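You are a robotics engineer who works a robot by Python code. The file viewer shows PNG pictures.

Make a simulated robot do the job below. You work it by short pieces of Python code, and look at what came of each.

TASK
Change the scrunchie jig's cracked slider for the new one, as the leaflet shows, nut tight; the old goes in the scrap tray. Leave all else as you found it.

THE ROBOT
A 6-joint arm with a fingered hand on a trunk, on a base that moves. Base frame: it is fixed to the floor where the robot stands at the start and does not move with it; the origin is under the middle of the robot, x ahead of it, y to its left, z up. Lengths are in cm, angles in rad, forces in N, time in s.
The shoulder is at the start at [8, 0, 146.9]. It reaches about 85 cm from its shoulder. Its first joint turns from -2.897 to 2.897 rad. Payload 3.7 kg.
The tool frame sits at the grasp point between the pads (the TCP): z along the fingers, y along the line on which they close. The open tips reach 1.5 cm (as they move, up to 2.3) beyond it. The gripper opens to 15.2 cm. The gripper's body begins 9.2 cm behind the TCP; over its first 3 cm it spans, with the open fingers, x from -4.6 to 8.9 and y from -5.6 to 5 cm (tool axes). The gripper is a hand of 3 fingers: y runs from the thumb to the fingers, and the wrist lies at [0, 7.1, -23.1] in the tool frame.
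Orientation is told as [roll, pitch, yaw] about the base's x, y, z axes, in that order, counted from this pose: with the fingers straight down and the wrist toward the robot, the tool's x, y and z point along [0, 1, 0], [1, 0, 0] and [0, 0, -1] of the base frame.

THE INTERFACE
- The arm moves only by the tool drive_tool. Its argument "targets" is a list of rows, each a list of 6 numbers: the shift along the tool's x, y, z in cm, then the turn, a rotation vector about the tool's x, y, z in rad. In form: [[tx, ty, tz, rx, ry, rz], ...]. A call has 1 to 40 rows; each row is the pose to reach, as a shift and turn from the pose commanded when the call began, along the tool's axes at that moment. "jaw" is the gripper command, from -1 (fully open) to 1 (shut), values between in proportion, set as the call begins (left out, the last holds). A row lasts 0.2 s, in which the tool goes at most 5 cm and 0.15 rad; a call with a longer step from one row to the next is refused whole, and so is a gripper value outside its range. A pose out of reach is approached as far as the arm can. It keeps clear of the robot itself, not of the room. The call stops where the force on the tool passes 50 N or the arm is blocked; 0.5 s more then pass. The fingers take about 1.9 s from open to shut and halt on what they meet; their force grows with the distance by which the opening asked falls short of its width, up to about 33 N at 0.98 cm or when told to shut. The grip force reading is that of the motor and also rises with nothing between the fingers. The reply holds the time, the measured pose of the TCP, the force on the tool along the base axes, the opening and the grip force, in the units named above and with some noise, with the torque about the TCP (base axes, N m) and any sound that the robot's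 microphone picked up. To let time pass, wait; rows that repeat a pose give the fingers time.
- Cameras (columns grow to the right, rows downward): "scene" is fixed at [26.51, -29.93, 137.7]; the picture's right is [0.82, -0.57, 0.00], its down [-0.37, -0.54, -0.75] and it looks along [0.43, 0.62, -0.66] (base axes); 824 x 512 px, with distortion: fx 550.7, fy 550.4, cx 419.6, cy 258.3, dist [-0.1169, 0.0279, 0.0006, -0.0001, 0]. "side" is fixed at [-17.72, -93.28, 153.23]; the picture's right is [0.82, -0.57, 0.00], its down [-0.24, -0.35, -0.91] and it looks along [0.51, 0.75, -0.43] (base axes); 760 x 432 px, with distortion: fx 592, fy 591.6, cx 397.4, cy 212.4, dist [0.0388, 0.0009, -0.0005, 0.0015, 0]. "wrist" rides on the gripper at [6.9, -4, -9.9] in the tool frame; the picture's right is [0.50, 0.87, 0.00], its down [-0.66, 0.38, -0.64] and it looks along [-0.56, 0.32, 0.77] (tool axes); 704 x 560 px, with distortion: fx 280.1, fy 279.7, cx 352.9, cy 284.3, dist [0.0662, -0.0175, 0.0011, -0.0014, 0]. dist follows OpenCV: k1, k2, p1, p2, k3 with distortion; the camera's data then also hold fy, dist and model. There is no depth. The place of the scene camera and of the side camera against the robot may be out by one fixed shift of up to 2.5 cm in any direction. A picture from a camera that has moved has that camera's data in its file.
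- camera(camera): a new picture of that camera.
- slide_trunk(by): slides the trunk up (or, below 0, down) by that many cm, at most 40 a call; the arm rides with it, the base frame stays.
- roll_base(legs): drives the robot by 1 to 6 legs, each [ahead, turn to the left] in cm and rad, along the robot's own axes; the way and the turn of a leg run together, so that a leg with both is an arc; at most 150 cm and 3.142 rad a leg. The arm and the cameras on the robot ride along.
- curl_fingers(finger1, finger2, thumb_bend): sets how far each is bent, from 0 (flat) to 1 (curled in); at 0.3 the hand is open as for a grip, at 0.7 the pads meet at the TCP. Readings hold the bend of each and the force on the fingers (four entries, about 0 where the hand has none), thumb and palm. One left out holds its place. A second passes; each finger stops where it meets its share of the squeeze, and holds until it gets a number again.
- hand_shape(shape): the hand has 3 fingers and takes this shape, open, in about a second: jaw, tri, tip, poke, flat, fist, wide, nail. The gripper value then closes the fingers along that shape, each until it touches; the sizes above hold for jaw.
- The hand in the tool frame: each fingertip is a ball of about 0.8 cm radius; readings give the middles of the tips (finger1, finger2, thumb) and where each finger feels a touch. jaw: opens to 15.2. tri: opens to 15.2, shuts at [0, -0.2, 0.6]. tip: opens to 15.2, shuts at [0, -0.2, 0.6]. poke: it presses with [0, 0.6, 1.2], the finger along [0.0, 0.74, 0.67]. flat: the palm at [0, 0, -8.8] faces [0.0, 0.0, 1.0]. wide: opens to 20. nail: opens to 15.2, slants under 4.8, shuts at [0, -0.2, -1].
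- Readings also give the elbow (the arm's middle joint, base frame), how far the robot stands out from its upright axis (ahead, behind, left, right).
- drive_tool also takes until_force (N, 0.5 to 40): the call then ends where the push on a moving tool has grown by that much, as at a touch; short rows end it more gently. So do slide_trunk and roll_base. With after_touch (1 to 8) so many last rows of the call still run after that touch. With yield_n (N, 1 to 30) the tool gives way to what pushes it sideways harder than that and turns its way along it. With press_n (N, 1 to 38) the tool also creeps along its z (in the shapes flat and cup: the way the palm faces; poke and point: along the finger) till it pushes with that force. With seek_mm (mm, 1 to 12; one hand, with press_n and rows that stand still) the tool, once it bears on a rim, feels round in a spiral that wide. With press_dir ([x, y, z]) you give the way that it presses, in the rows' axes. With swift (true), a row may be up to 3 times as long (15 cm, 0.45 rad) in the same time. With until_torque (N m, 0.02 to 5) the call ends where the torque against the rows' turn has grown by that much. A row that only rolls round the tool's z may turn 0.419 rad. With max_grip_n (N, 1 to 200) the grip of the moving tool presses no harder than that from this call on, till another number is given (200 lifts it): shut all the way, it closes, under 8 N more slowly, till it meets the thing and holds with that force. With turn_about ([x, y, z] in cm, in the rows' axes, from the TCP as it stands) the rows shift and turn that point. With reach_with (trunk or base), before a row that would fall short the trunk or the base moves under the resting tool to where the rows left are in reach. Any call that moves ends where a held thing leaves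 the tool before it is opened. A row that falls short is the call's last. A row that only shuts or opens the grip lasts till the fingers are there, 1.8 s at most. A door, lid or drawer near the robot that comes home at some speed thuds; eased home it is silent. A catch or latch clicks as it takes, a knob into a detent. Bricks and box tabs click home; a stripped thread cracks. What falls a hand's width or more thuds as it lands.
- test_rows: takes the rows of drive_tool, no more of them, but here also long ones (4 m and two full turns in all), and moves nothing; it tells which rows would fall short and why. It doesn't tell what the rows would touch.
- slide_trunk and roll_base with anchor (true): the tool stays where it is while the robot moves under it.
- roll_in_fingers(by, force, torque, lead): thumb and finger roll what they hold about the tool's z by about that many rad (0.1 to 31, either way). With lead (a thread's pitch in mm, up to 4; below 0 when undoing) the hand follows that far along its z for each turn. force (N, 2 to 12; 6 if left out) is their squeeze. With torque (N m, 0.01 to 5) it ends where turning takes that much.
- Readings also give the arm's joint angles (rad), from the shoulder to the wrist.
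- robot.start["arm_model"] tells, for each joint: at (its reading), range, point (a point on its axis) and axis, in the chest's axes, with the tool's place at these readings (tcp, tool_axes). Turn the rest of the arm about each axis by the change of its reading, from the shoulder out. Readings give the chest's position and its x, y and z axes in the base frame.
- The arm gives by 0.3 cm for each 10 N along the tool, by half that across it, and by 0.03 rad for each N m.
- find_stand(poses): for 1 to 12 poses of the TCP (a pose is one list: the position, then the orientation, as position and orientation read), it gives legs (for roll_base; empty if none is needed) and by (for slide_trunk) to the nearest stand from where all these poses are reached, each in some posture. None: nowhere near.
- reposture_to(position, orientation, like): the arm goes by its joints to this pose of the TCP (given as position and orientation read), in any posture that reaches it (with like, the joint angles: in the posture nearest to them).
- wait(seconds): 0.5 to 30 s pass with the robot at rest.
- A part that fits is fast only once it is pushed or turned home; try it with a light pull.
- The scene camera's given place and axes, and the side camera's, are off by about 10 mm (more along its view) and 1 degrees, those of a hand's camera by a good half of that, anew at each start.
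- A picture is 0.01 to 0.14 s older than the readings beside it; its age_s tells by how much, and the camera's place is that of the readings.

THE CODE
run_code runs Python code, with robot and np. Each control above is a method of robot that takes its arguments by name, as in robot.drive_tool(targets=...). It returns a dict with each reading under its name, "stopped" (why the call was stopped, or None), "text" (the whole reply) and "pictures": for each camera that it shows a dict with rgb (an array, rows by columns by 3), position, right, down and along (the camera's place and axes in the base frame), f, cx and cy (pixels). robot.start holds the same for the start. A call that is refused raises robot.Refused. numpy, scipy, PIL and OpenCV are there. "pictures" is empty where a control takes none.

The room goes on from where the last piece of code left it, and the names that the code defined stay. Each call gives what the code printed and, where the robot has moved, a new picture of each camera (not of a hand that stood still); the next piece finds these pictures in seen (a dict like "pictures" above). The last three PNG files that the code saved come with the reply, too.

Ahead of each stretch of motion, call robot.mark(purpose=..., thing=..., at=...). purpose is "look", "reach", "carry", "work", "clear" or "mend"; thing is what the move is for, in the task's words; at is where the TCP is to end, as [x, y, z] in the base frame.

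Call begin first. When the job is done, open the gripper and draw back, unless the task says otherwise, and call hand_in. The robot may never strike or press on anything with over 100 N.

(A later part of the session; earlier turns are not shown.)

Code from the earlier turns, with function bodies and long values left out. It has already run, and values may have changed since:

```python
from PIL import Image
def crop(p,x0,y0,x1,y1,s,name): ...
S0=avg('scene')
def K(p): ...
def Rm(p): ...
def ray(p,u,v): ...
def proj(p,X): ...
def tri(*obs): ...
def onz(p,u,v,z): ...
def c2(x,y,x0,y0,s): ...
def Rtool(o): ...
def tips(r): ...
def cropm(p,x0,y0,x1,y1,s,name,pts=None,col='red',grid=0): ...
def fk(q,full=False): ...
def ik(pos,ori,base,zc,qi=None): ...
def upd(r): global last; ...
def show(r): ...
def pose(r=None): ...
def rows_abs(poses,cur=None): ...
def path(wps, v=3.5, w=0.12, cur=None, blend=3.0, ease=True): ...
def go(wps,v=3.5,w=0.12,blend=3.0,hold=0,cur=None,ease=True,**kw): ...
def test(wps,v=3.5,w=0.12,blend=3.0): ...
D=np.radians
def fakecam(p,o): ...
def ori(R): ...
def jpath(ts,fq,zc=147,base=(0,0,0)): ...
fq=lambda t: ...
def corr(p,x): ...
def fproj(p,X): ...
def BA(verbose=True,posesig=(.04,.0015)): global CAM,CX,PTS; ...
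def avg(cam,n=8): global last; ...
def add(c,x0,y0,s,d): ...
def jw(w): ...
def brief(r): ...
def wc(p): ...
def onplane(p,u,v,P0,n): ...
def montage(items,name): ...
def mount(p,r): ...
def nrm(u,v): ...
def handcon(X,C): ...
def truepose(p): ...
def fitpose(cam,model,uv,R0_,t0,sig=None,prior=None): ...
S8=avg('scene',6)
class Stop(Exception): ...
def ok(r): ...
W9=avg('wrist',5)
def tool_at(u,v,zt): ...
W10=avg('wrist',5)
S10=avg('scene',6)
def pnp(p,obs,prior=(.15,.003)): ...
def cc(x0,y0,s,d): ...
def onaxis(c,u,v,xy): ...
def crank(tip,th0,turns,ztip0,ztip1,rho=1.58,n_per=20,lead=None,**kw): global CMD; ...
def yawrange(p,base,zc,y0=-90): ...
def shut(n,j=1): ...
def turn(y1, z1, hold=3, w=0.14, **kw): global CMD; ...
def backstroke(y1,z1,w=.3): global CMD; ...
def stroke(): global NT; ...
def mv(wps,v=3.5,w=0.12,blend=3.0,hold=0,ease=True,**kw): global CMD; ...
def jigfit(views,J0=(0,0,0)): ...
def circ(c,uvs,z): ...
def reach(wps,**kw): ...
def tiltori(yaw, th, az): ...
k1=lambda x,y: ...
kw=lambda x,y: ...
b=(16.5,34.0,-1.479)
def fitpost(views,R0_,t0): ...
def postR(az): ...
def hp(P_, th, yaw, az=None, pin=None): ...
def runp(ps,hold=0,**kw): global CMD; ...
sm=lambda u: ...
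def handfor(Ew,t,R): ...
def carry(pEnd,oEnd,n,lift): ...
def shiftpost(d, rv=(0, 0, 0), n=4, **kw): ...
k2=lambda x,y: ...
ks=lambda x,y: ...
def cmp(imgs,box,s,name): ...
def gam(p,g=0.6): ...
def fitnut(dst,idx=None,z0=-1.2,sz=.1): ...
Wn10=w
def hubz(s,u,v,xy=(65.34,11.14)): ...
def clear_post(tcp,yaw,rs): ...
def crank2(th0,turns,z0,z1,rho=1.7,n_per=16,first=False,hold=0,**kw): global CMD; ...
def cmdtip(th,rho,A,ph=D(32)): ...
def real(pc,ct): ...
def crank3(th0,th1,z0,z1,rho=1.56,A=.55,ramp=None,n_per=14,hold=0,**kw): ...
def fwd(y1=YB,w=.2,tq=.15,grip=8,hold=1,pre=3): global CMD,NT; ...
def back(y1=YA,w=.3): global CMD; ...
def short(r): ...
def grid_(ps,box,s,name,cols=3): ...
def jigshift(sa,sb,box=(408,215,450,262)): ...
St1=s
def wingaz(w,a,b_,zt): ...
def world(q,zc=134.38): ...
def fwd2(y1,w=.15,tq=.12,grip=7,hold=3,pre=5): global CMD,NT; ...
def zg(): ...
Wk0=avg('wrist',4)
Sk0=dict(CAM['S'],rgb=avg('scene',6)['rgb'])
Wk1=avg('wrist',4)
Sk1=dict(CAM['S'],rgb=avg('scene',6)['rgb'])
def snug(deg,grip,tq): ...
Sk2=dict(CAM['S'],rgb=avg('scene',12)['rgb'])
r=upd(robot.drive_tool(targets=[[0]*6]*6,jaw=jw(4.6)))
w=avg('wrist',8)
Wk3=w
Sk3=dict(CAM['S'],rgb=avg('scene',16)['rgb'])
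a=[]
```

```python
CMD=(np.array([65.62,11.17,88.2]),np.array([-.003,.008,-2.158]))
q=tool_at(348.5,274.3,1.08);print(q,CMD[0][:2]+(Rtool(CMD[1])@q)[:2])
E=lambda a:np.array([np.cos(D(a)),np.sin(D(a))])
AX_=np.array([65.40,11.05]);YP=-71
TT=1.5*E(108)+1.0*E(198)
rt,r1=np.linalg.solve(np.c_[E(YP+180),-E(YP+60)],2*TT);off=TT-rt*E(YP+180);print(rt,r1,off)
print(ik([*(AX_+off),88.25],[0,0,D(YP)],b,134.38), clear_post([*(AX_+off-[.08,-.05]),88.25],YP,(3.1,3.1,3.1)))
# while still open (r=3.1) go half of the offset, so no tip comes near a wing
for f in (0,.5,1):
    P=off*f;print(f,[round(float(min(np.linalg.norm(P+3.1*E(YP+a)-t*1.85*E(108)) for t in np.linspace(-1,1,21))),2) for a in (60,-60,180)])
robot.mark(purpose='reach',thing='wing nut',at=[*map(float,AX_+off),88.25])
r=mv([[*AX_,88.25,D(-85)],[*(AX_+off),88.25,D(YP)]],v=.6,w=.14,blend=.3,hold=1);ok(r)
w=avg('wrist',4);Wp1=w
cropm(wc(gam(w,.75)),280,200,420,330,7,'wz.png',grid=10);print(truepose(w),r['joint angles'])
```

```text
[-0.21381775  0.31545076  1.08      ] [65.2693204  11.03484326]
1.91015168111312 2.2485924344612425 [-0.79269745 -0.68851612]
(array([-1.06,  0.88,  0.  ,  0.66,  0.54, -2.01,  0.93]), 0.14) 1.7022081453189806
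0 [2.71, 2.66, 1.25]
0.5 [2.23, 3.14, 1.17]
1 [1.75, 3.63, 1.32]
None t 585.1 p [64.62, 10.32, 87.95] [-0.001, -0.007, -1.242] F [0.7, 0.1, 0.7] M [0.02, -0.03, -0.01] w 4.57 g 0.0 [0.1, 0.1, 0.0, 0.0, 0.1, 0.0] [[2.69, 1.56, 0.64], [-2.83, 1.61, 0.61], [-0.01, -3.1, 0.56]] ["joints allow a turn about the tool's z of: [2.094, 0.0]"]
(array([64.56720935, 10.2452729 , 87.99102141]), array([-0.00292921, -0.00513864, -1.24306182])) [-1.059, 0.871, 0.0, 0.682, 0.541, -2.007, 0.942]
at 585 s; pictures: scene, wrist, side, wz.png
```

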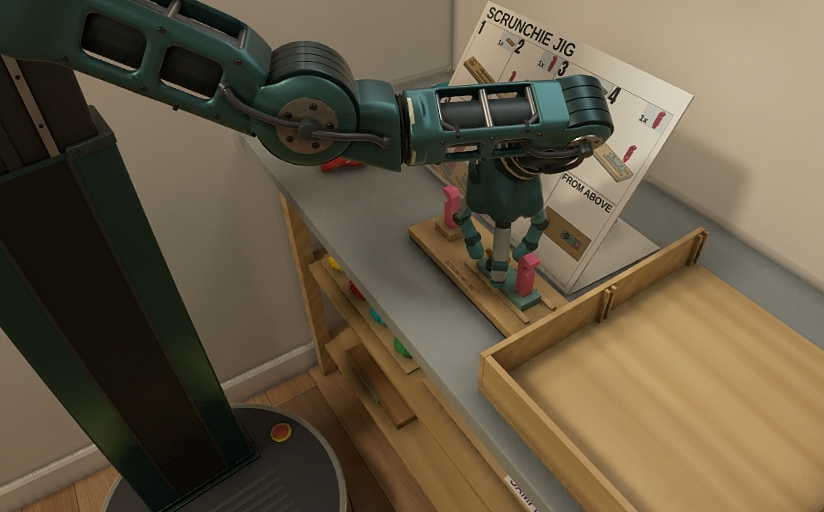

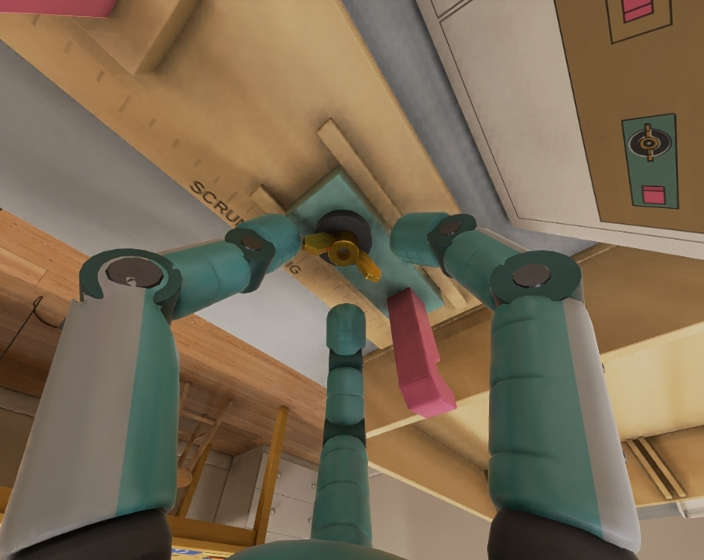

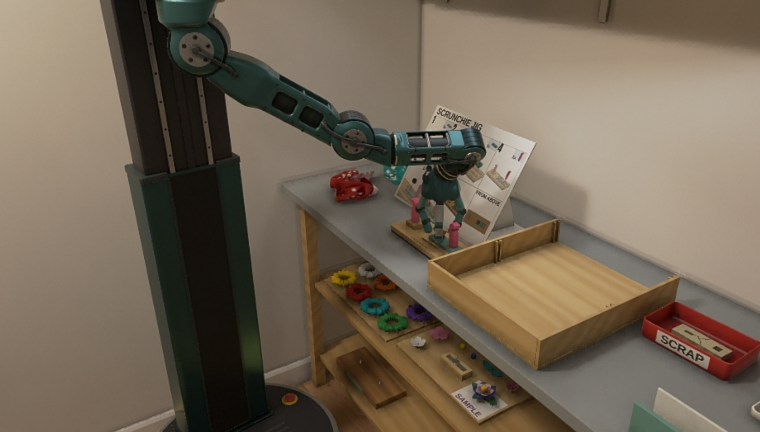

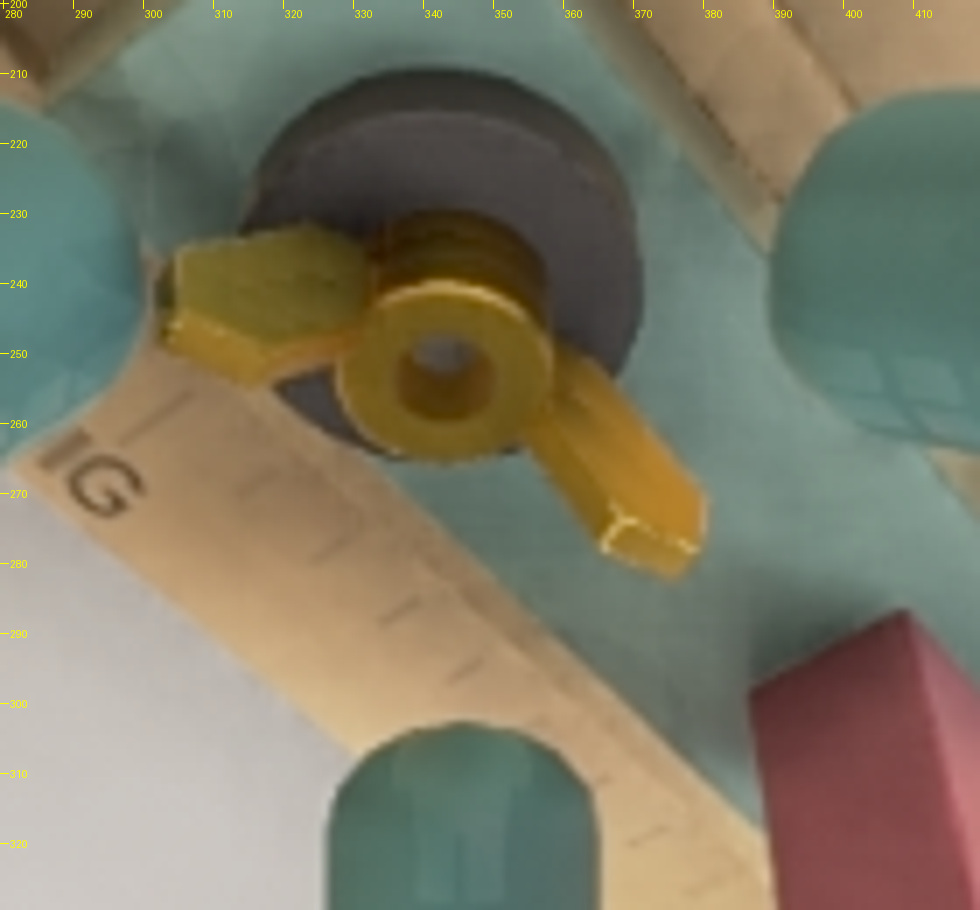

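```python
q=tool_at(343,253.3,.8);wa=tool_at(309.5,249.8,-.1);wb=tool_at(372.5,277.8,-.1);print(q,wa,wb,wingaz(Wp1,(309.5,249.8),(372.5,277.8),-.1))
u_=(wa-wb)[:2];u_/=np.linalg.norm(u_);n_=np.array([-u_[1],u_[0]])
for rr in (3.1,2.6,2.3,2.1,1.9,1.7):
    th_=np.array([0,-rr])-q[:2];f1_=rr*np.array([.866,.5])-q[:2];f2_=rr*np.array([-.866,.5])-q[:2]
    print(rr,'thumb along,off',(th_@u_).round(2),(th_@n_).round(2),' f1',(f1_@u_).round(2),(f1_@n_).round(2),' f2',(f2_@u_).round(2),(f2_@n_).round(2))
```

```text
[ 0.88816461 -0.58904424  0.8       ] [ 0.90221217 -2.10362992 -0.1       ] [ 0.95222748  0.86488378 -0.1       ] 109.74307478037338
3.1 thumb along,off 2.53 -0.85  f1 -2.17 1.76  f2 -2.08 -3.61
2.6 thumb along,off 2.03 -0.85  f1 -1.91 1.33  f2 -1.84 -3.17
2.3 thumb along,off 1.73 -0.86  f1 -1.76 1.07  f2 -1.69 -2.91
2.1 thumb along,off 1.53 -0.86  f1 -1.65 0.9  f2 -1.59 -2.73
1.9 thumb along,off 1.33 -0.87  f1 -1.55 0.73  f2 -1.5 -2.56
1.7 thumb along,off 1.13 -0.87  f1 -1.45 0.56  f2 -1.4 -2.38
at 585 s; pictures: none, as the robot has not moved
```

```python
r=upd(robot.slide_trunk(by=1.0));brief(r);print(r['chest position'])
rows=[[-.1*a,-.28*a,.68*a,0,0,0] for a in (.4,.8,1,1,1,1)]
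print(robot.test_rows(targets=rows)['text'].split('\n')[0])
r=upd(robot.drive_tool(targets=rows,jaw=jw(3.3),max_grip_n=10));brief(r);print(r['joint angles'])
w=avg('wrist',4);Wp2=w
cropm(wc(gam(w,.75)),280,200,420,330,7,'wz.png',grid=10);print(truepose(w))
```

```text
None t 585.8 p [64.52, 10.34, 88.8] [-0.003, -0.007, -1.244] F [0.0, 0.0, 0.4] M [-0.03, -0.01, 0.0] w 4.57 g 0.0 [0.1, 0.1, 0.0, 0.0, 0.0, 0.1] [[2.69, 1.56, 0.64], [-2.83, 1.61, 0.61], [-0.01, -3.1, 0.56]] []
[16.37, 34.05, 135.21]
every row is in reach
None t 587.1 p [64.25, 10.52, 88.3] [-0.003, -0.007, -1.244] F [0.7, -0.4, -0.1] M [-0.02, 0.0, 0.02] w 3.32 g 0.0 [0.0, 0.0, 0.0, 0.1, 0.1, 0.0] [[2.23, 1.19, 0.6], [-2.16, 1.23, 0.6], [0.0, -2.51, 0.64]] ['mean force: [-0.08, 0.33, 0.53]', "joints allow a turn about the tool's z of: [2.094, -0.349]"]
[-1.059, 0.855, 0.0, 0.696, 0.541, -2.004, 0.942]
(array([64.36278495, 10.69881055, 88.25430887]), array([-0.00270173, -0.00387022, -1.2451293 ]))
at 587 s; pictures: scene, wrist, side, wz.png
```

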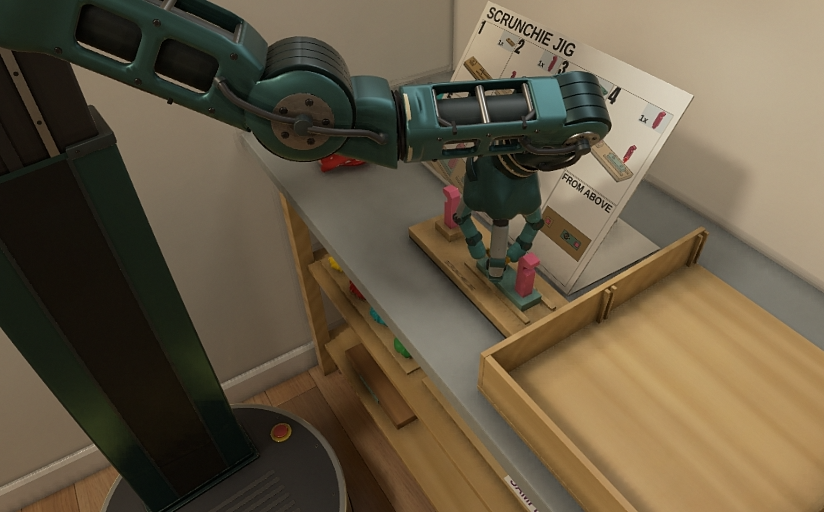

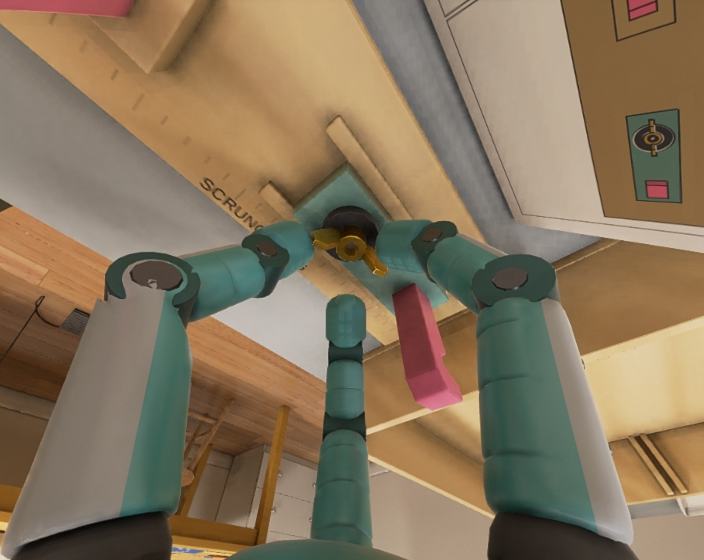

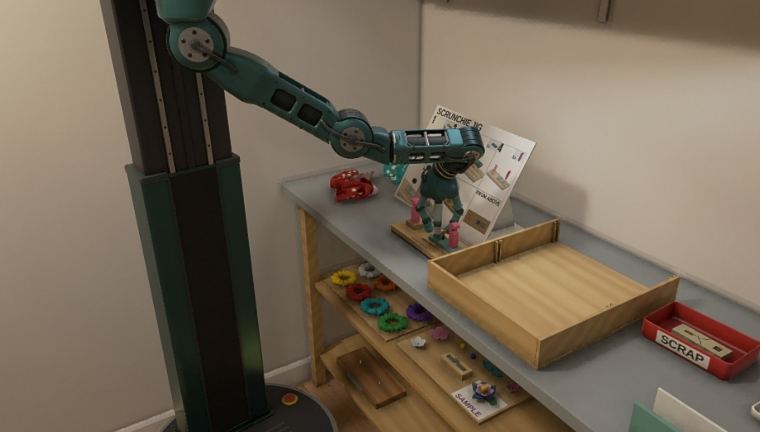

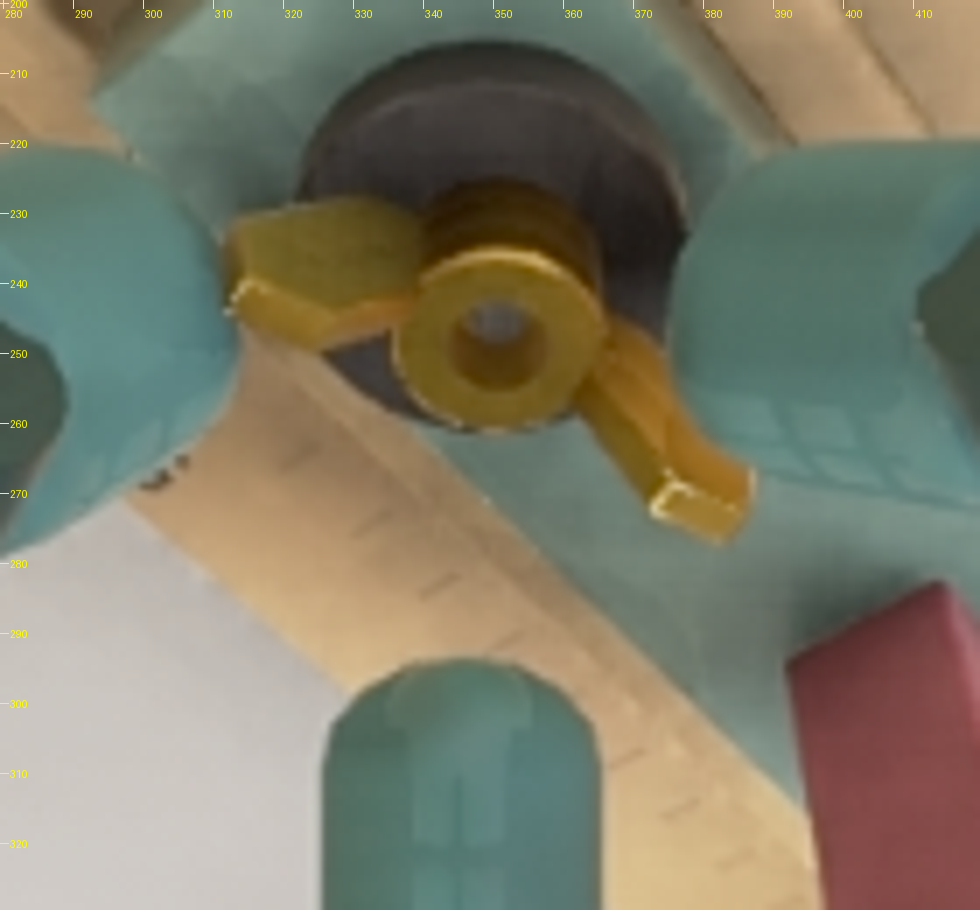

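```python
q=tool_at(350.7,248.4,1.1);print(q);PV=[float(q[0]),float(q[1]),0]
robot.mark(purpose='work',thing='wing nut',at=[64.2,11.1,88.3])
r=upd(robot.curl_fingers(finger1=.8,thumb_bend=.655));brief(r)
def tau(r):
    F=np.array(r.get('mean force') or r['contact_force']);d=Rtool(r['orientation'])@np.array(PV)/100
    return round(r['moment'][2]-(d[0]*F[1]-d[1]*F[0]),2)
def couple(deg,**kw):
    n=max(2,int(np.ceil(deg/1.5)));rows=[[0,0,0,0,0,float(D(deg)*(i+1)/n)] for i in range(n)];rows+=[rows[-1]]*3
    r=upd(robot.drive_tool(targets=rows,turn_about=PV,**kw));brief(r);print('tau',tau(r));return r
print('tau',tau(r))
if np.hypot(*r['contact_force'][:2])<8:
    r=couple(8,until_torque=.25)
w=avg('wrist',4);Wp3=w
cropm(wc(gam(w,.75)),280,200,420,330,7,'wz.png',grid=10)
```

```text
[ 1.1135631  -0.32520848  1.1       ]
None t 588.4 p [64.35, 10.6, 88.2] [-0.003, -0.007, -1.242] F [1.9, -0.7, 0.1] M [-0.01, -0.02, 0.02] w 1.59 g 2.7 [3.4, 0.0, 0.0, 0.1, 1.7, 0.0] [[1.69, 0.98, 0.48], [-2.16, 1.23, 0.6], [-0.05, -1.55, 0.54]] ['mean force: [0.95, -0.04, -0.04]', 'touch: [[1.02, 1.05, 0.54], -, [0.71, -1.7, 0.27]]']
tau 0.03
None t 590.6 p [64.29, 10.62, 88.25] [0.0, -0.001, -1.377] F [1.7, -0.6, 0.7] M [0.02, 0.0, 0.12] w 1.57 g 3.6 [4.8, 0.1, 0.1, 0.1, 2.7, 0.0] [[1.81, 1.02, 0.43], [-2.16, 1.23, 0.6], [-0.03, -1.4, 0.36]] ['mean force: [2.47, 0.02, 0.57]', 'touch: [[1.28, 1.17, 0.46], -, [0.44, -1.75, 0.65]]', "joints allow a turn about the tool's z of: [1.92, -0.524]"]
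tau 0.13
at 591 s; pictures: scene, wrist, side, wz.png
```

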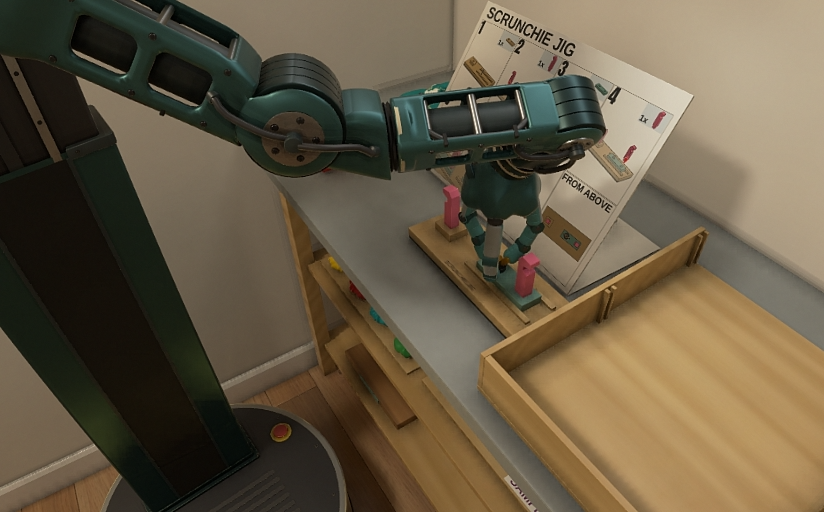

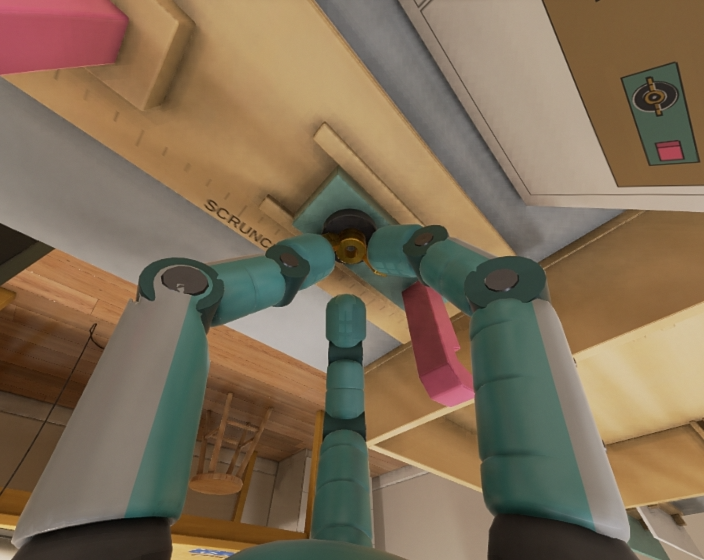

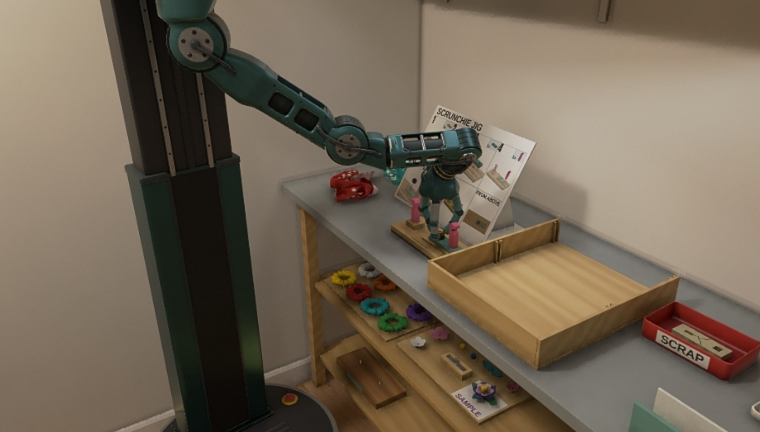

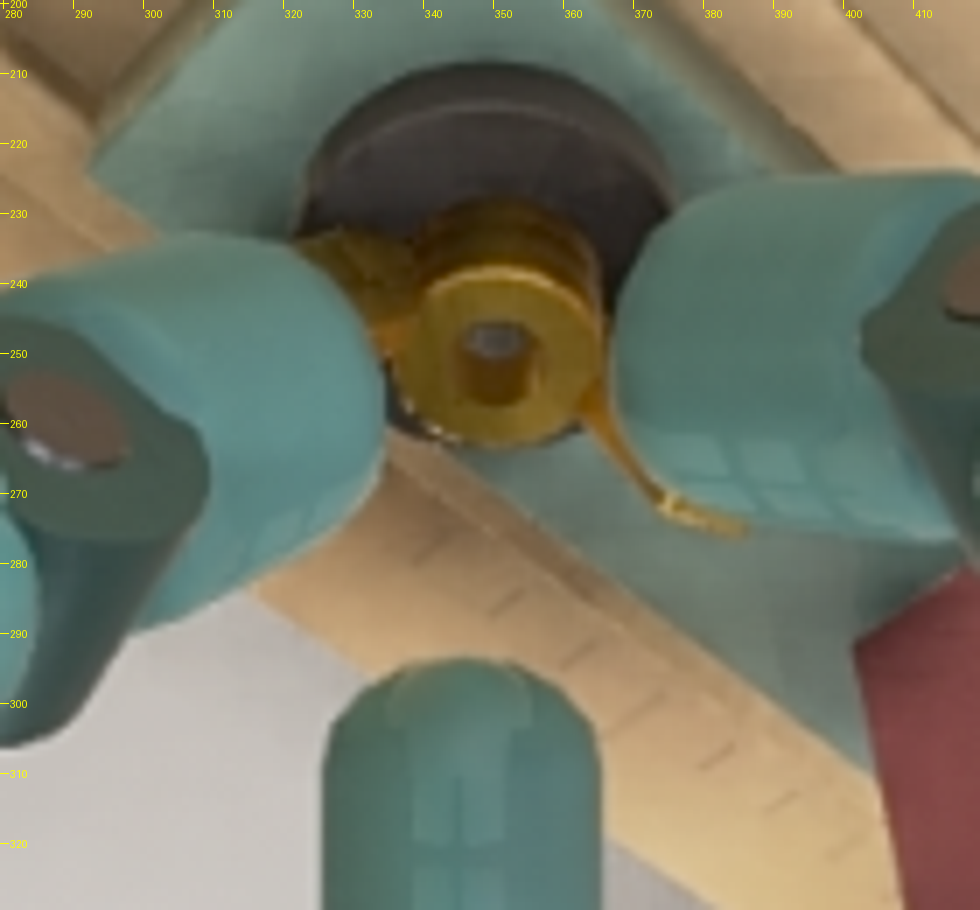

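```python
def wingB(w,hub,corner,zh):
    d=Rtool(truepose(w)[1])@(tool_at(*corner,zh-.9)-tool_at(*hub,zh));return round(np.degrees(np.arctan2(d[1],d[0]))+180,1),round(np.hypot(*d[:2]),2)
print(wingB(Wp2,(350.7,248.4),(383,277.3),1.1),wingB(Wp3,(350.5,250.5),(385.5,276),1.1))
r=couple(8,until_torque=.22,max_grip_n=20)
w=avg('wrist',4);Wp4=w
cropm(wc(gam(w,.75)),280,200,420,330,7,'wz.png',grid=10)
```

```text
(np.float64(105.5), np.float64(1.73)) (np.float64(105.1), np.float64(1.74))
None t 592.9 p [64.24, 10.48, 88.57] [0.004, -0.003, -1.524] F [0.7, -6.0, 6.7] M [0.14, -0.03, 0.21] w 1.24 g 12.7 [8.9, 0.0, 0.0, 0.1, 16.2, 0.0] [[1.81, 1.02, 0.43], [-2.16, 1.23, 0.6], [0.03, -1.08, 0.32]] ['mean force: [0.09, 2.29, 3.18]', 'touch: [[1.48, 1.18, 0.45], -, [0.5, -1.71, 0.67]]', "joints allow a turn about the tool's z of: [1.745, -0.698]"]
tau 0.19
at 593 s; pictures: scene, wrist, side, wz.png
```

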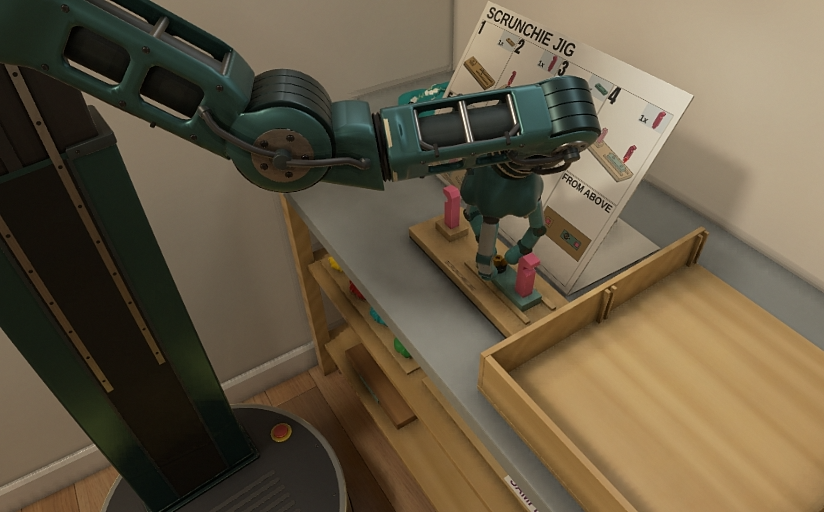

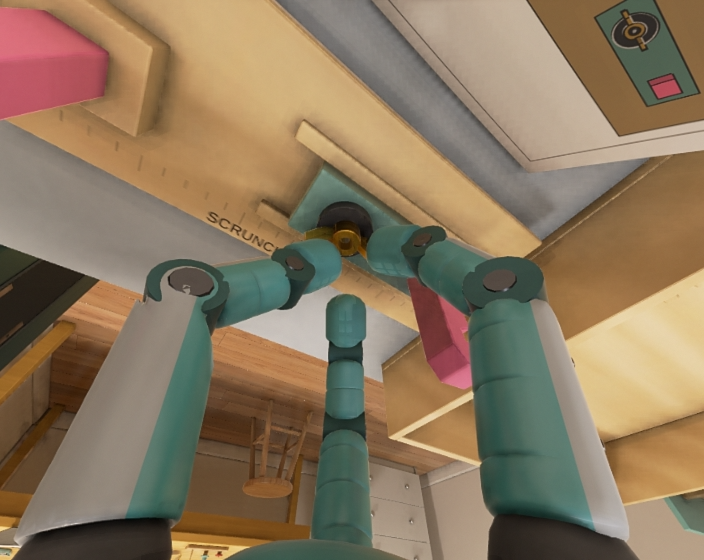

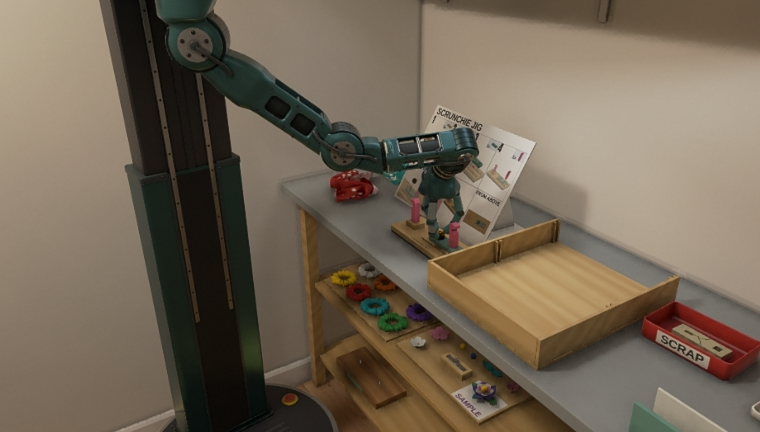

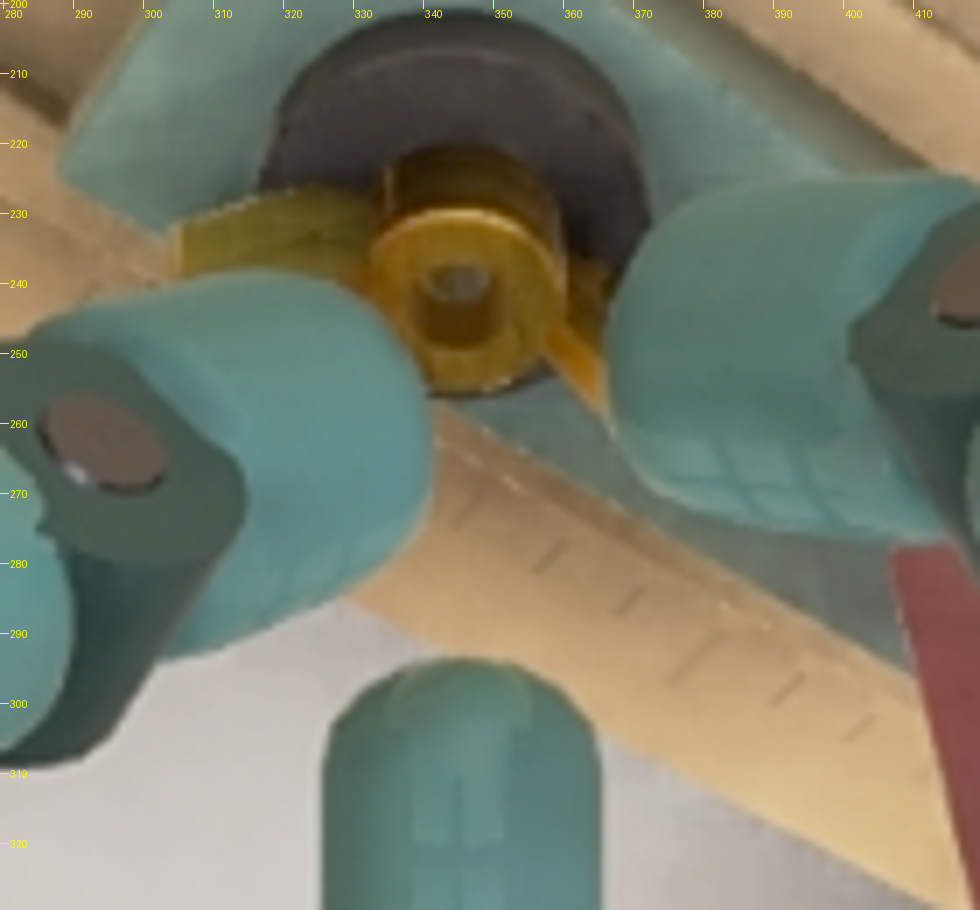

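```python
def wingA(w,hub,corner,zh):
    d=Rtool(truepose(w)[1])@(tool_at(*corner,zh-.45)-tool_at(*hub,zh));return round(np.degrees(np.arctan2(d[1],d[0])),1),round(np.hypot(*d[:2]),2)
print(wingA(Wp2,(350.7,248.4),(313.5,230),1.1),wingA(Wp4,(345.5,243),(305,232),1.4))
robot.mark(purpose='mend',thing='wing nut',at=[64.35,10.6,87.9])
rows=[[0,0,0,0,0,float(D(-a))] for a in (4,9,13,15)]+[[0,0,z,0,0,float(D(-15))] for z in (.15,.3,.4,.4,.4)]
r=upd(robot.drive_tool(targets=rows,turn_about=PV,jaw=jw(3.3),max_grip_n=12));brief(r)
w=avg('wrist',4);Wp5=w;Sp5=dict(CAM['S'],rgb=avg('scene',6)['rgb'])
cropm(wc(gam(w,.75)),280,200,420,330,7,'wz.png',grid=10);print(truepose(w),jigshift(Sk0,Sp5,(404,222,436,258)),jigshift(Sk0,Sp5,(490,312,530,336)))
```

```text
(np.float64(100.9), np.float64(1.92)) (np.float64(97.1), np.float64(1.88))
None t 594.8 p [64.32, 10.64, 87.84] [-0.002, -0.003, -1.266] F [0.0, 0.8, -0.5] M [0.0, 0.0, 0.0] w 2.98 g 0.0 [0.1, 0.0, 0.0, 0.0, 0.4, 0.0] [[1.99, 1.15, 0.54], [-2.08, 1.24, 0.61], [-0.02, -1.45, 0.28]] ['mean force: [-0.26, -0.16, 0.03]', 'touch: [-, -, [0.82, -1.55, 0.07]]', "joints allow a turn about the tool's z of: [1.92, -0.349]"]
(array([64.34329455, 10.64217987, 87.90693185]), array([ 5.91012613e-06, -1.73944460e-03, -1.26661993e+00])) [0.24 0.15] [0.02 0.23]
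at 595 s; pictures: scene, wrist, side, wz.png
```

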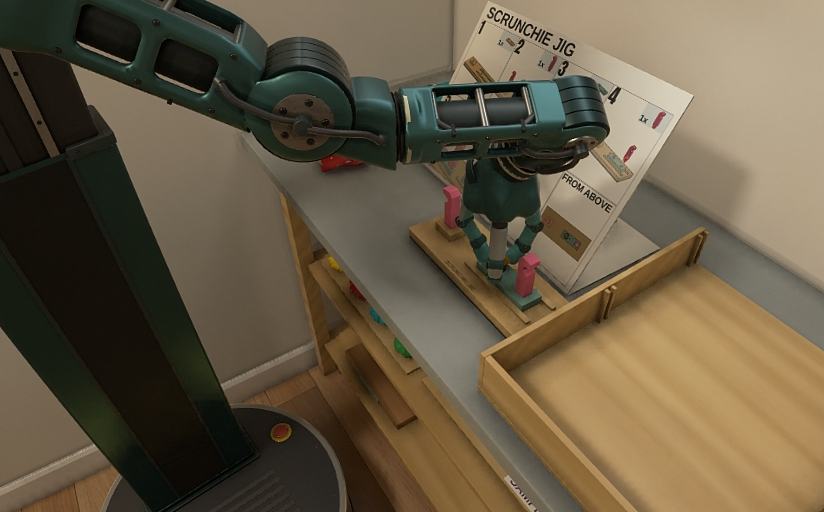

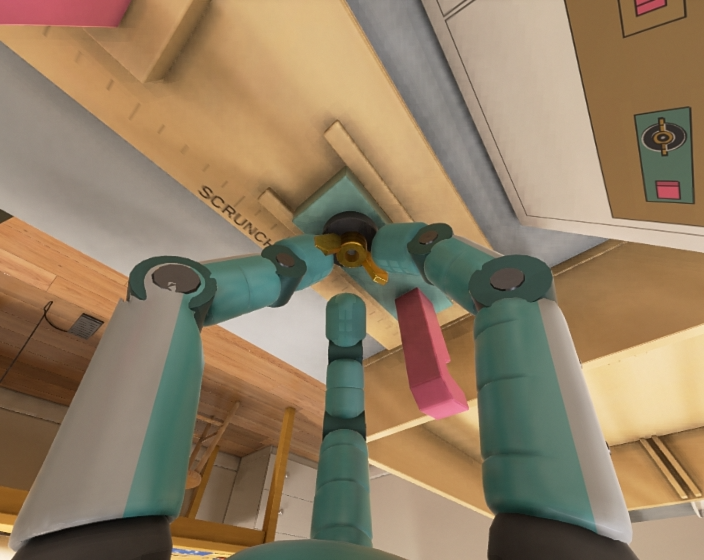

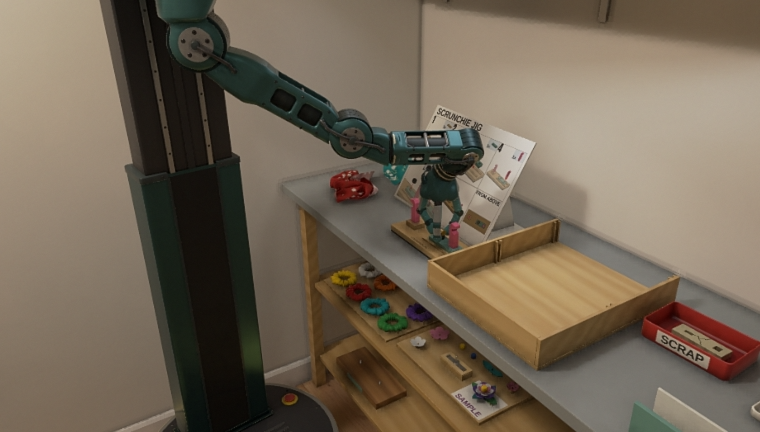

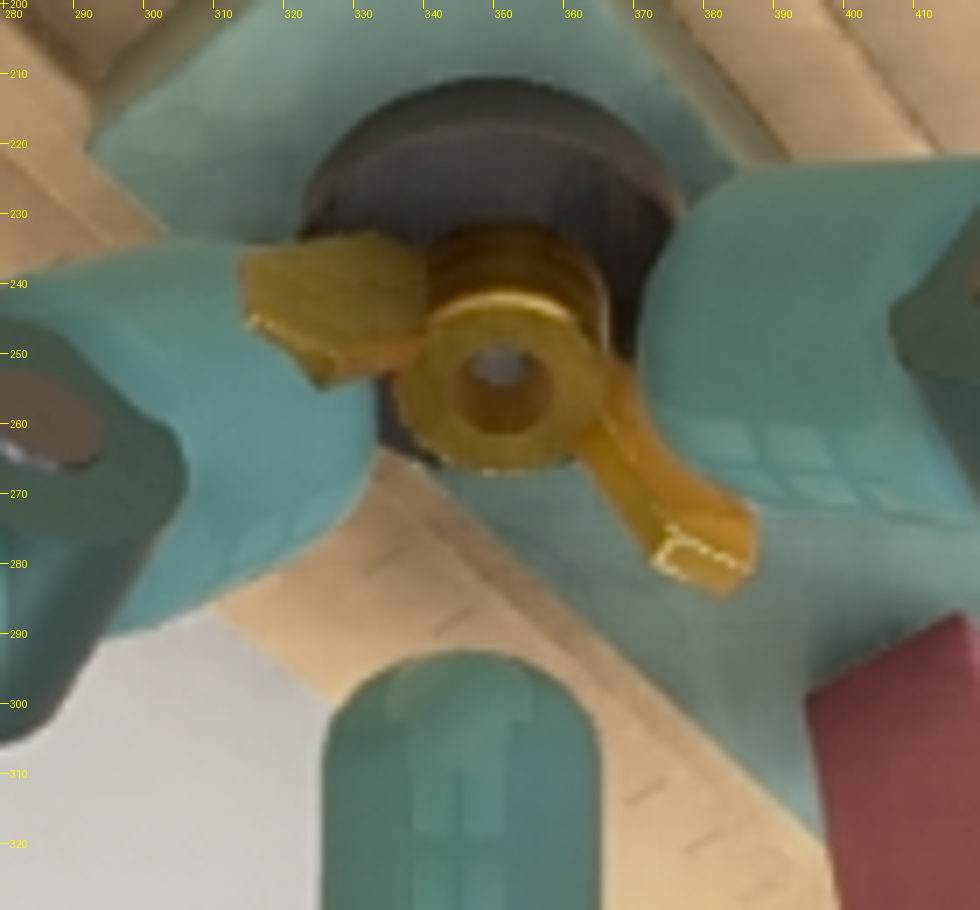

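```python
print(wingB(Wp5,(351.5,254.3),(383.5,284.5),.7),wingA(Wp5,(351.5,254.3),(314,236.5),.7),wingaz(Wp5,(319.5,250.5),(380,280.3),-.2))
q=tool_at(351.5,254.3,.7);print(q);PV=[float(q[0]),float(q[1]),0]
def tau(r):
    F=np.array(r['contact_force']);d=Rtool(r['orientation'])@np.array(PV)/100
    return round(r['moment'][2]-(d[0]*F[1]-d[1]*F[0]),2)
robot.mark(purpose='work',thing='wing nut',at=[64.2,10.9,87.9])
r=upd(robot.curl_fingers(finger1=.8));brief(r)
r=couple(8,until_torque=.3,max_grip_n=18)
w=avg('wrist',4);Wp6=w
cropm(wc(gam(w,.75)),280,200,420,330,7,'wz.png',grid=10)
```

```text
(np.float64(102.4), np.float64(1.71)) (np.float64(99.8), np.float64(1.9)) 105.98408522855964
[ 1.08977879 -0.27000377  0.7       ]
None t 595.7 p [64.55, 10.62, 87.78] [-0.002, -0.003, -1.265] F [1.6, -0.4, 0.5] M [0.02, 0.01, 0.04] w 1.42 g 3.1 [4.3, 0.1, 0.1, 0.1, 1.9, 0.1] [[1.63, 0.92, 0.41], [-2.08, 1.24, 0.61], [-0.02, -1.45, 0.28]] ['mean force: [0.98, -0.55, 0.11]', 'touch: [[1.09, 0.7, 0.5], -, [0.7, -1.51, 0.12]]']
None t 598.4 p [64.32, 10.63, 87.89] [0.001, -0.002, -1.396] F [1.5, 1.5, 0.4] M [0.01, -0.03, 0.16] w 1.5 g 6.6 [7.7, 0.0, 0.0, 0.0, 5.2, 0.1] [[1.68, 1.0, 0.48], [-2.08, 1.24, 0.61], [0.02, -1.38, 0.31]] ['mean force: [2.29, 1.14, 0.07]', 'touch: [[1.2, 1.05, 0.51], -, [0.56, -1.72, 0.0]]', "joints allow a turn about the tool's z of: [1.92, -0.524]"]
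tau 0.15
at 598 s; pictures: scene, wrist, side, wz.png
```

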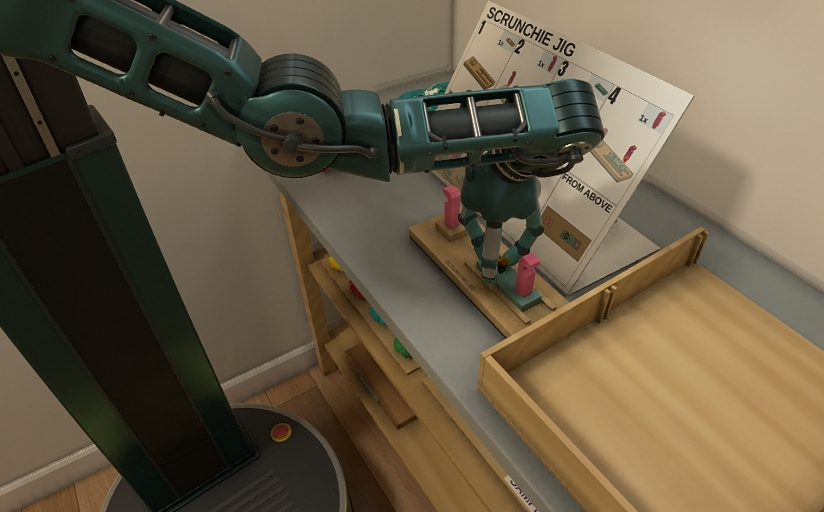

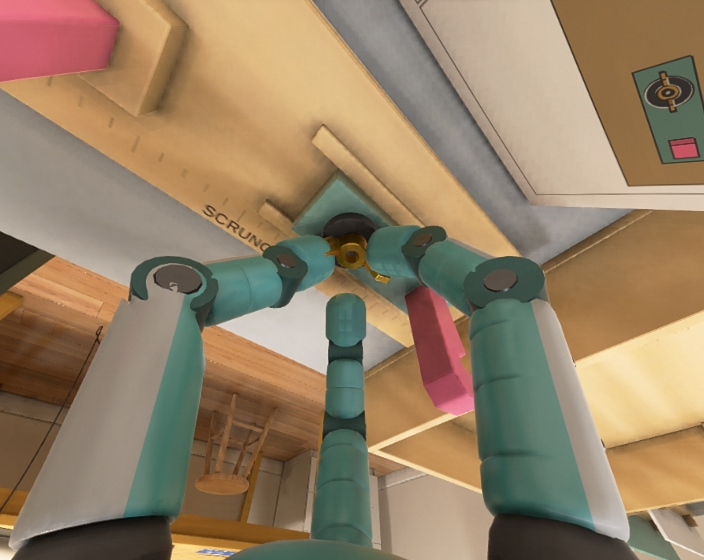

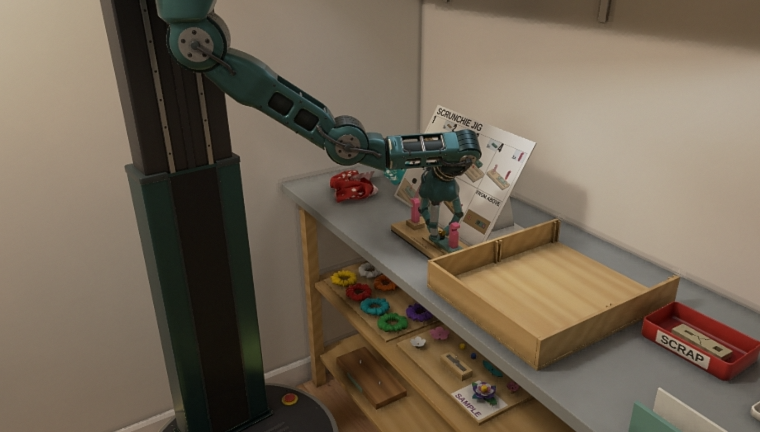

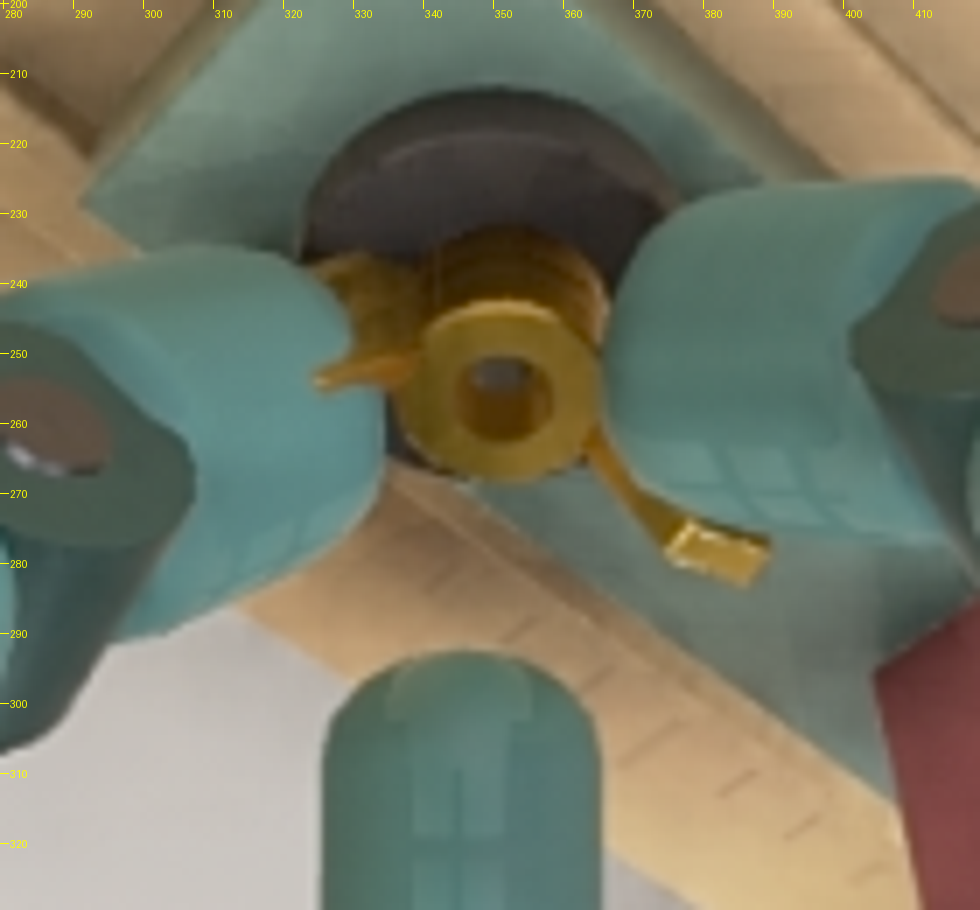

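```python
print(wingB(Wp6,(351.3,256),(386.3,283.3),.7))
r=couple(7,until_torque=.22,max_grip_n=28)
w=avg('wrist',4);Wp7=w
cropm(wc(gam(w,.75)),280,200,420,330,7,'wz.png',grid=10)
```

```text
(np.float64(101.9), np.float64(1.74))
None t 600.5 p [64.27, 10.9, 87.93] [0.002, -0.005, -1.517] F [2.8, 0.0, 0.0] M [0.01, -0.07, 0.24] w 1.46 g 7.8 [9.1, 0.0, 0.0, 0.1, 6.5, 0.0] [[1.74, 1.04, 0.54], [-2.08, 1.24, 0.61], [-0.02, -1.3, 0.2]] ['mean force: [2.25, -0.19, 0.14]', 'touch: [[1.25, 1.17, 0.5], -, [0.48, -1.7, -0.24]]', "joints allow a turn about the tool's z of: [1.745, -0.698]"]
tau 0.25
at 601 s; pictures: scene, wrist, side, wz.png
```

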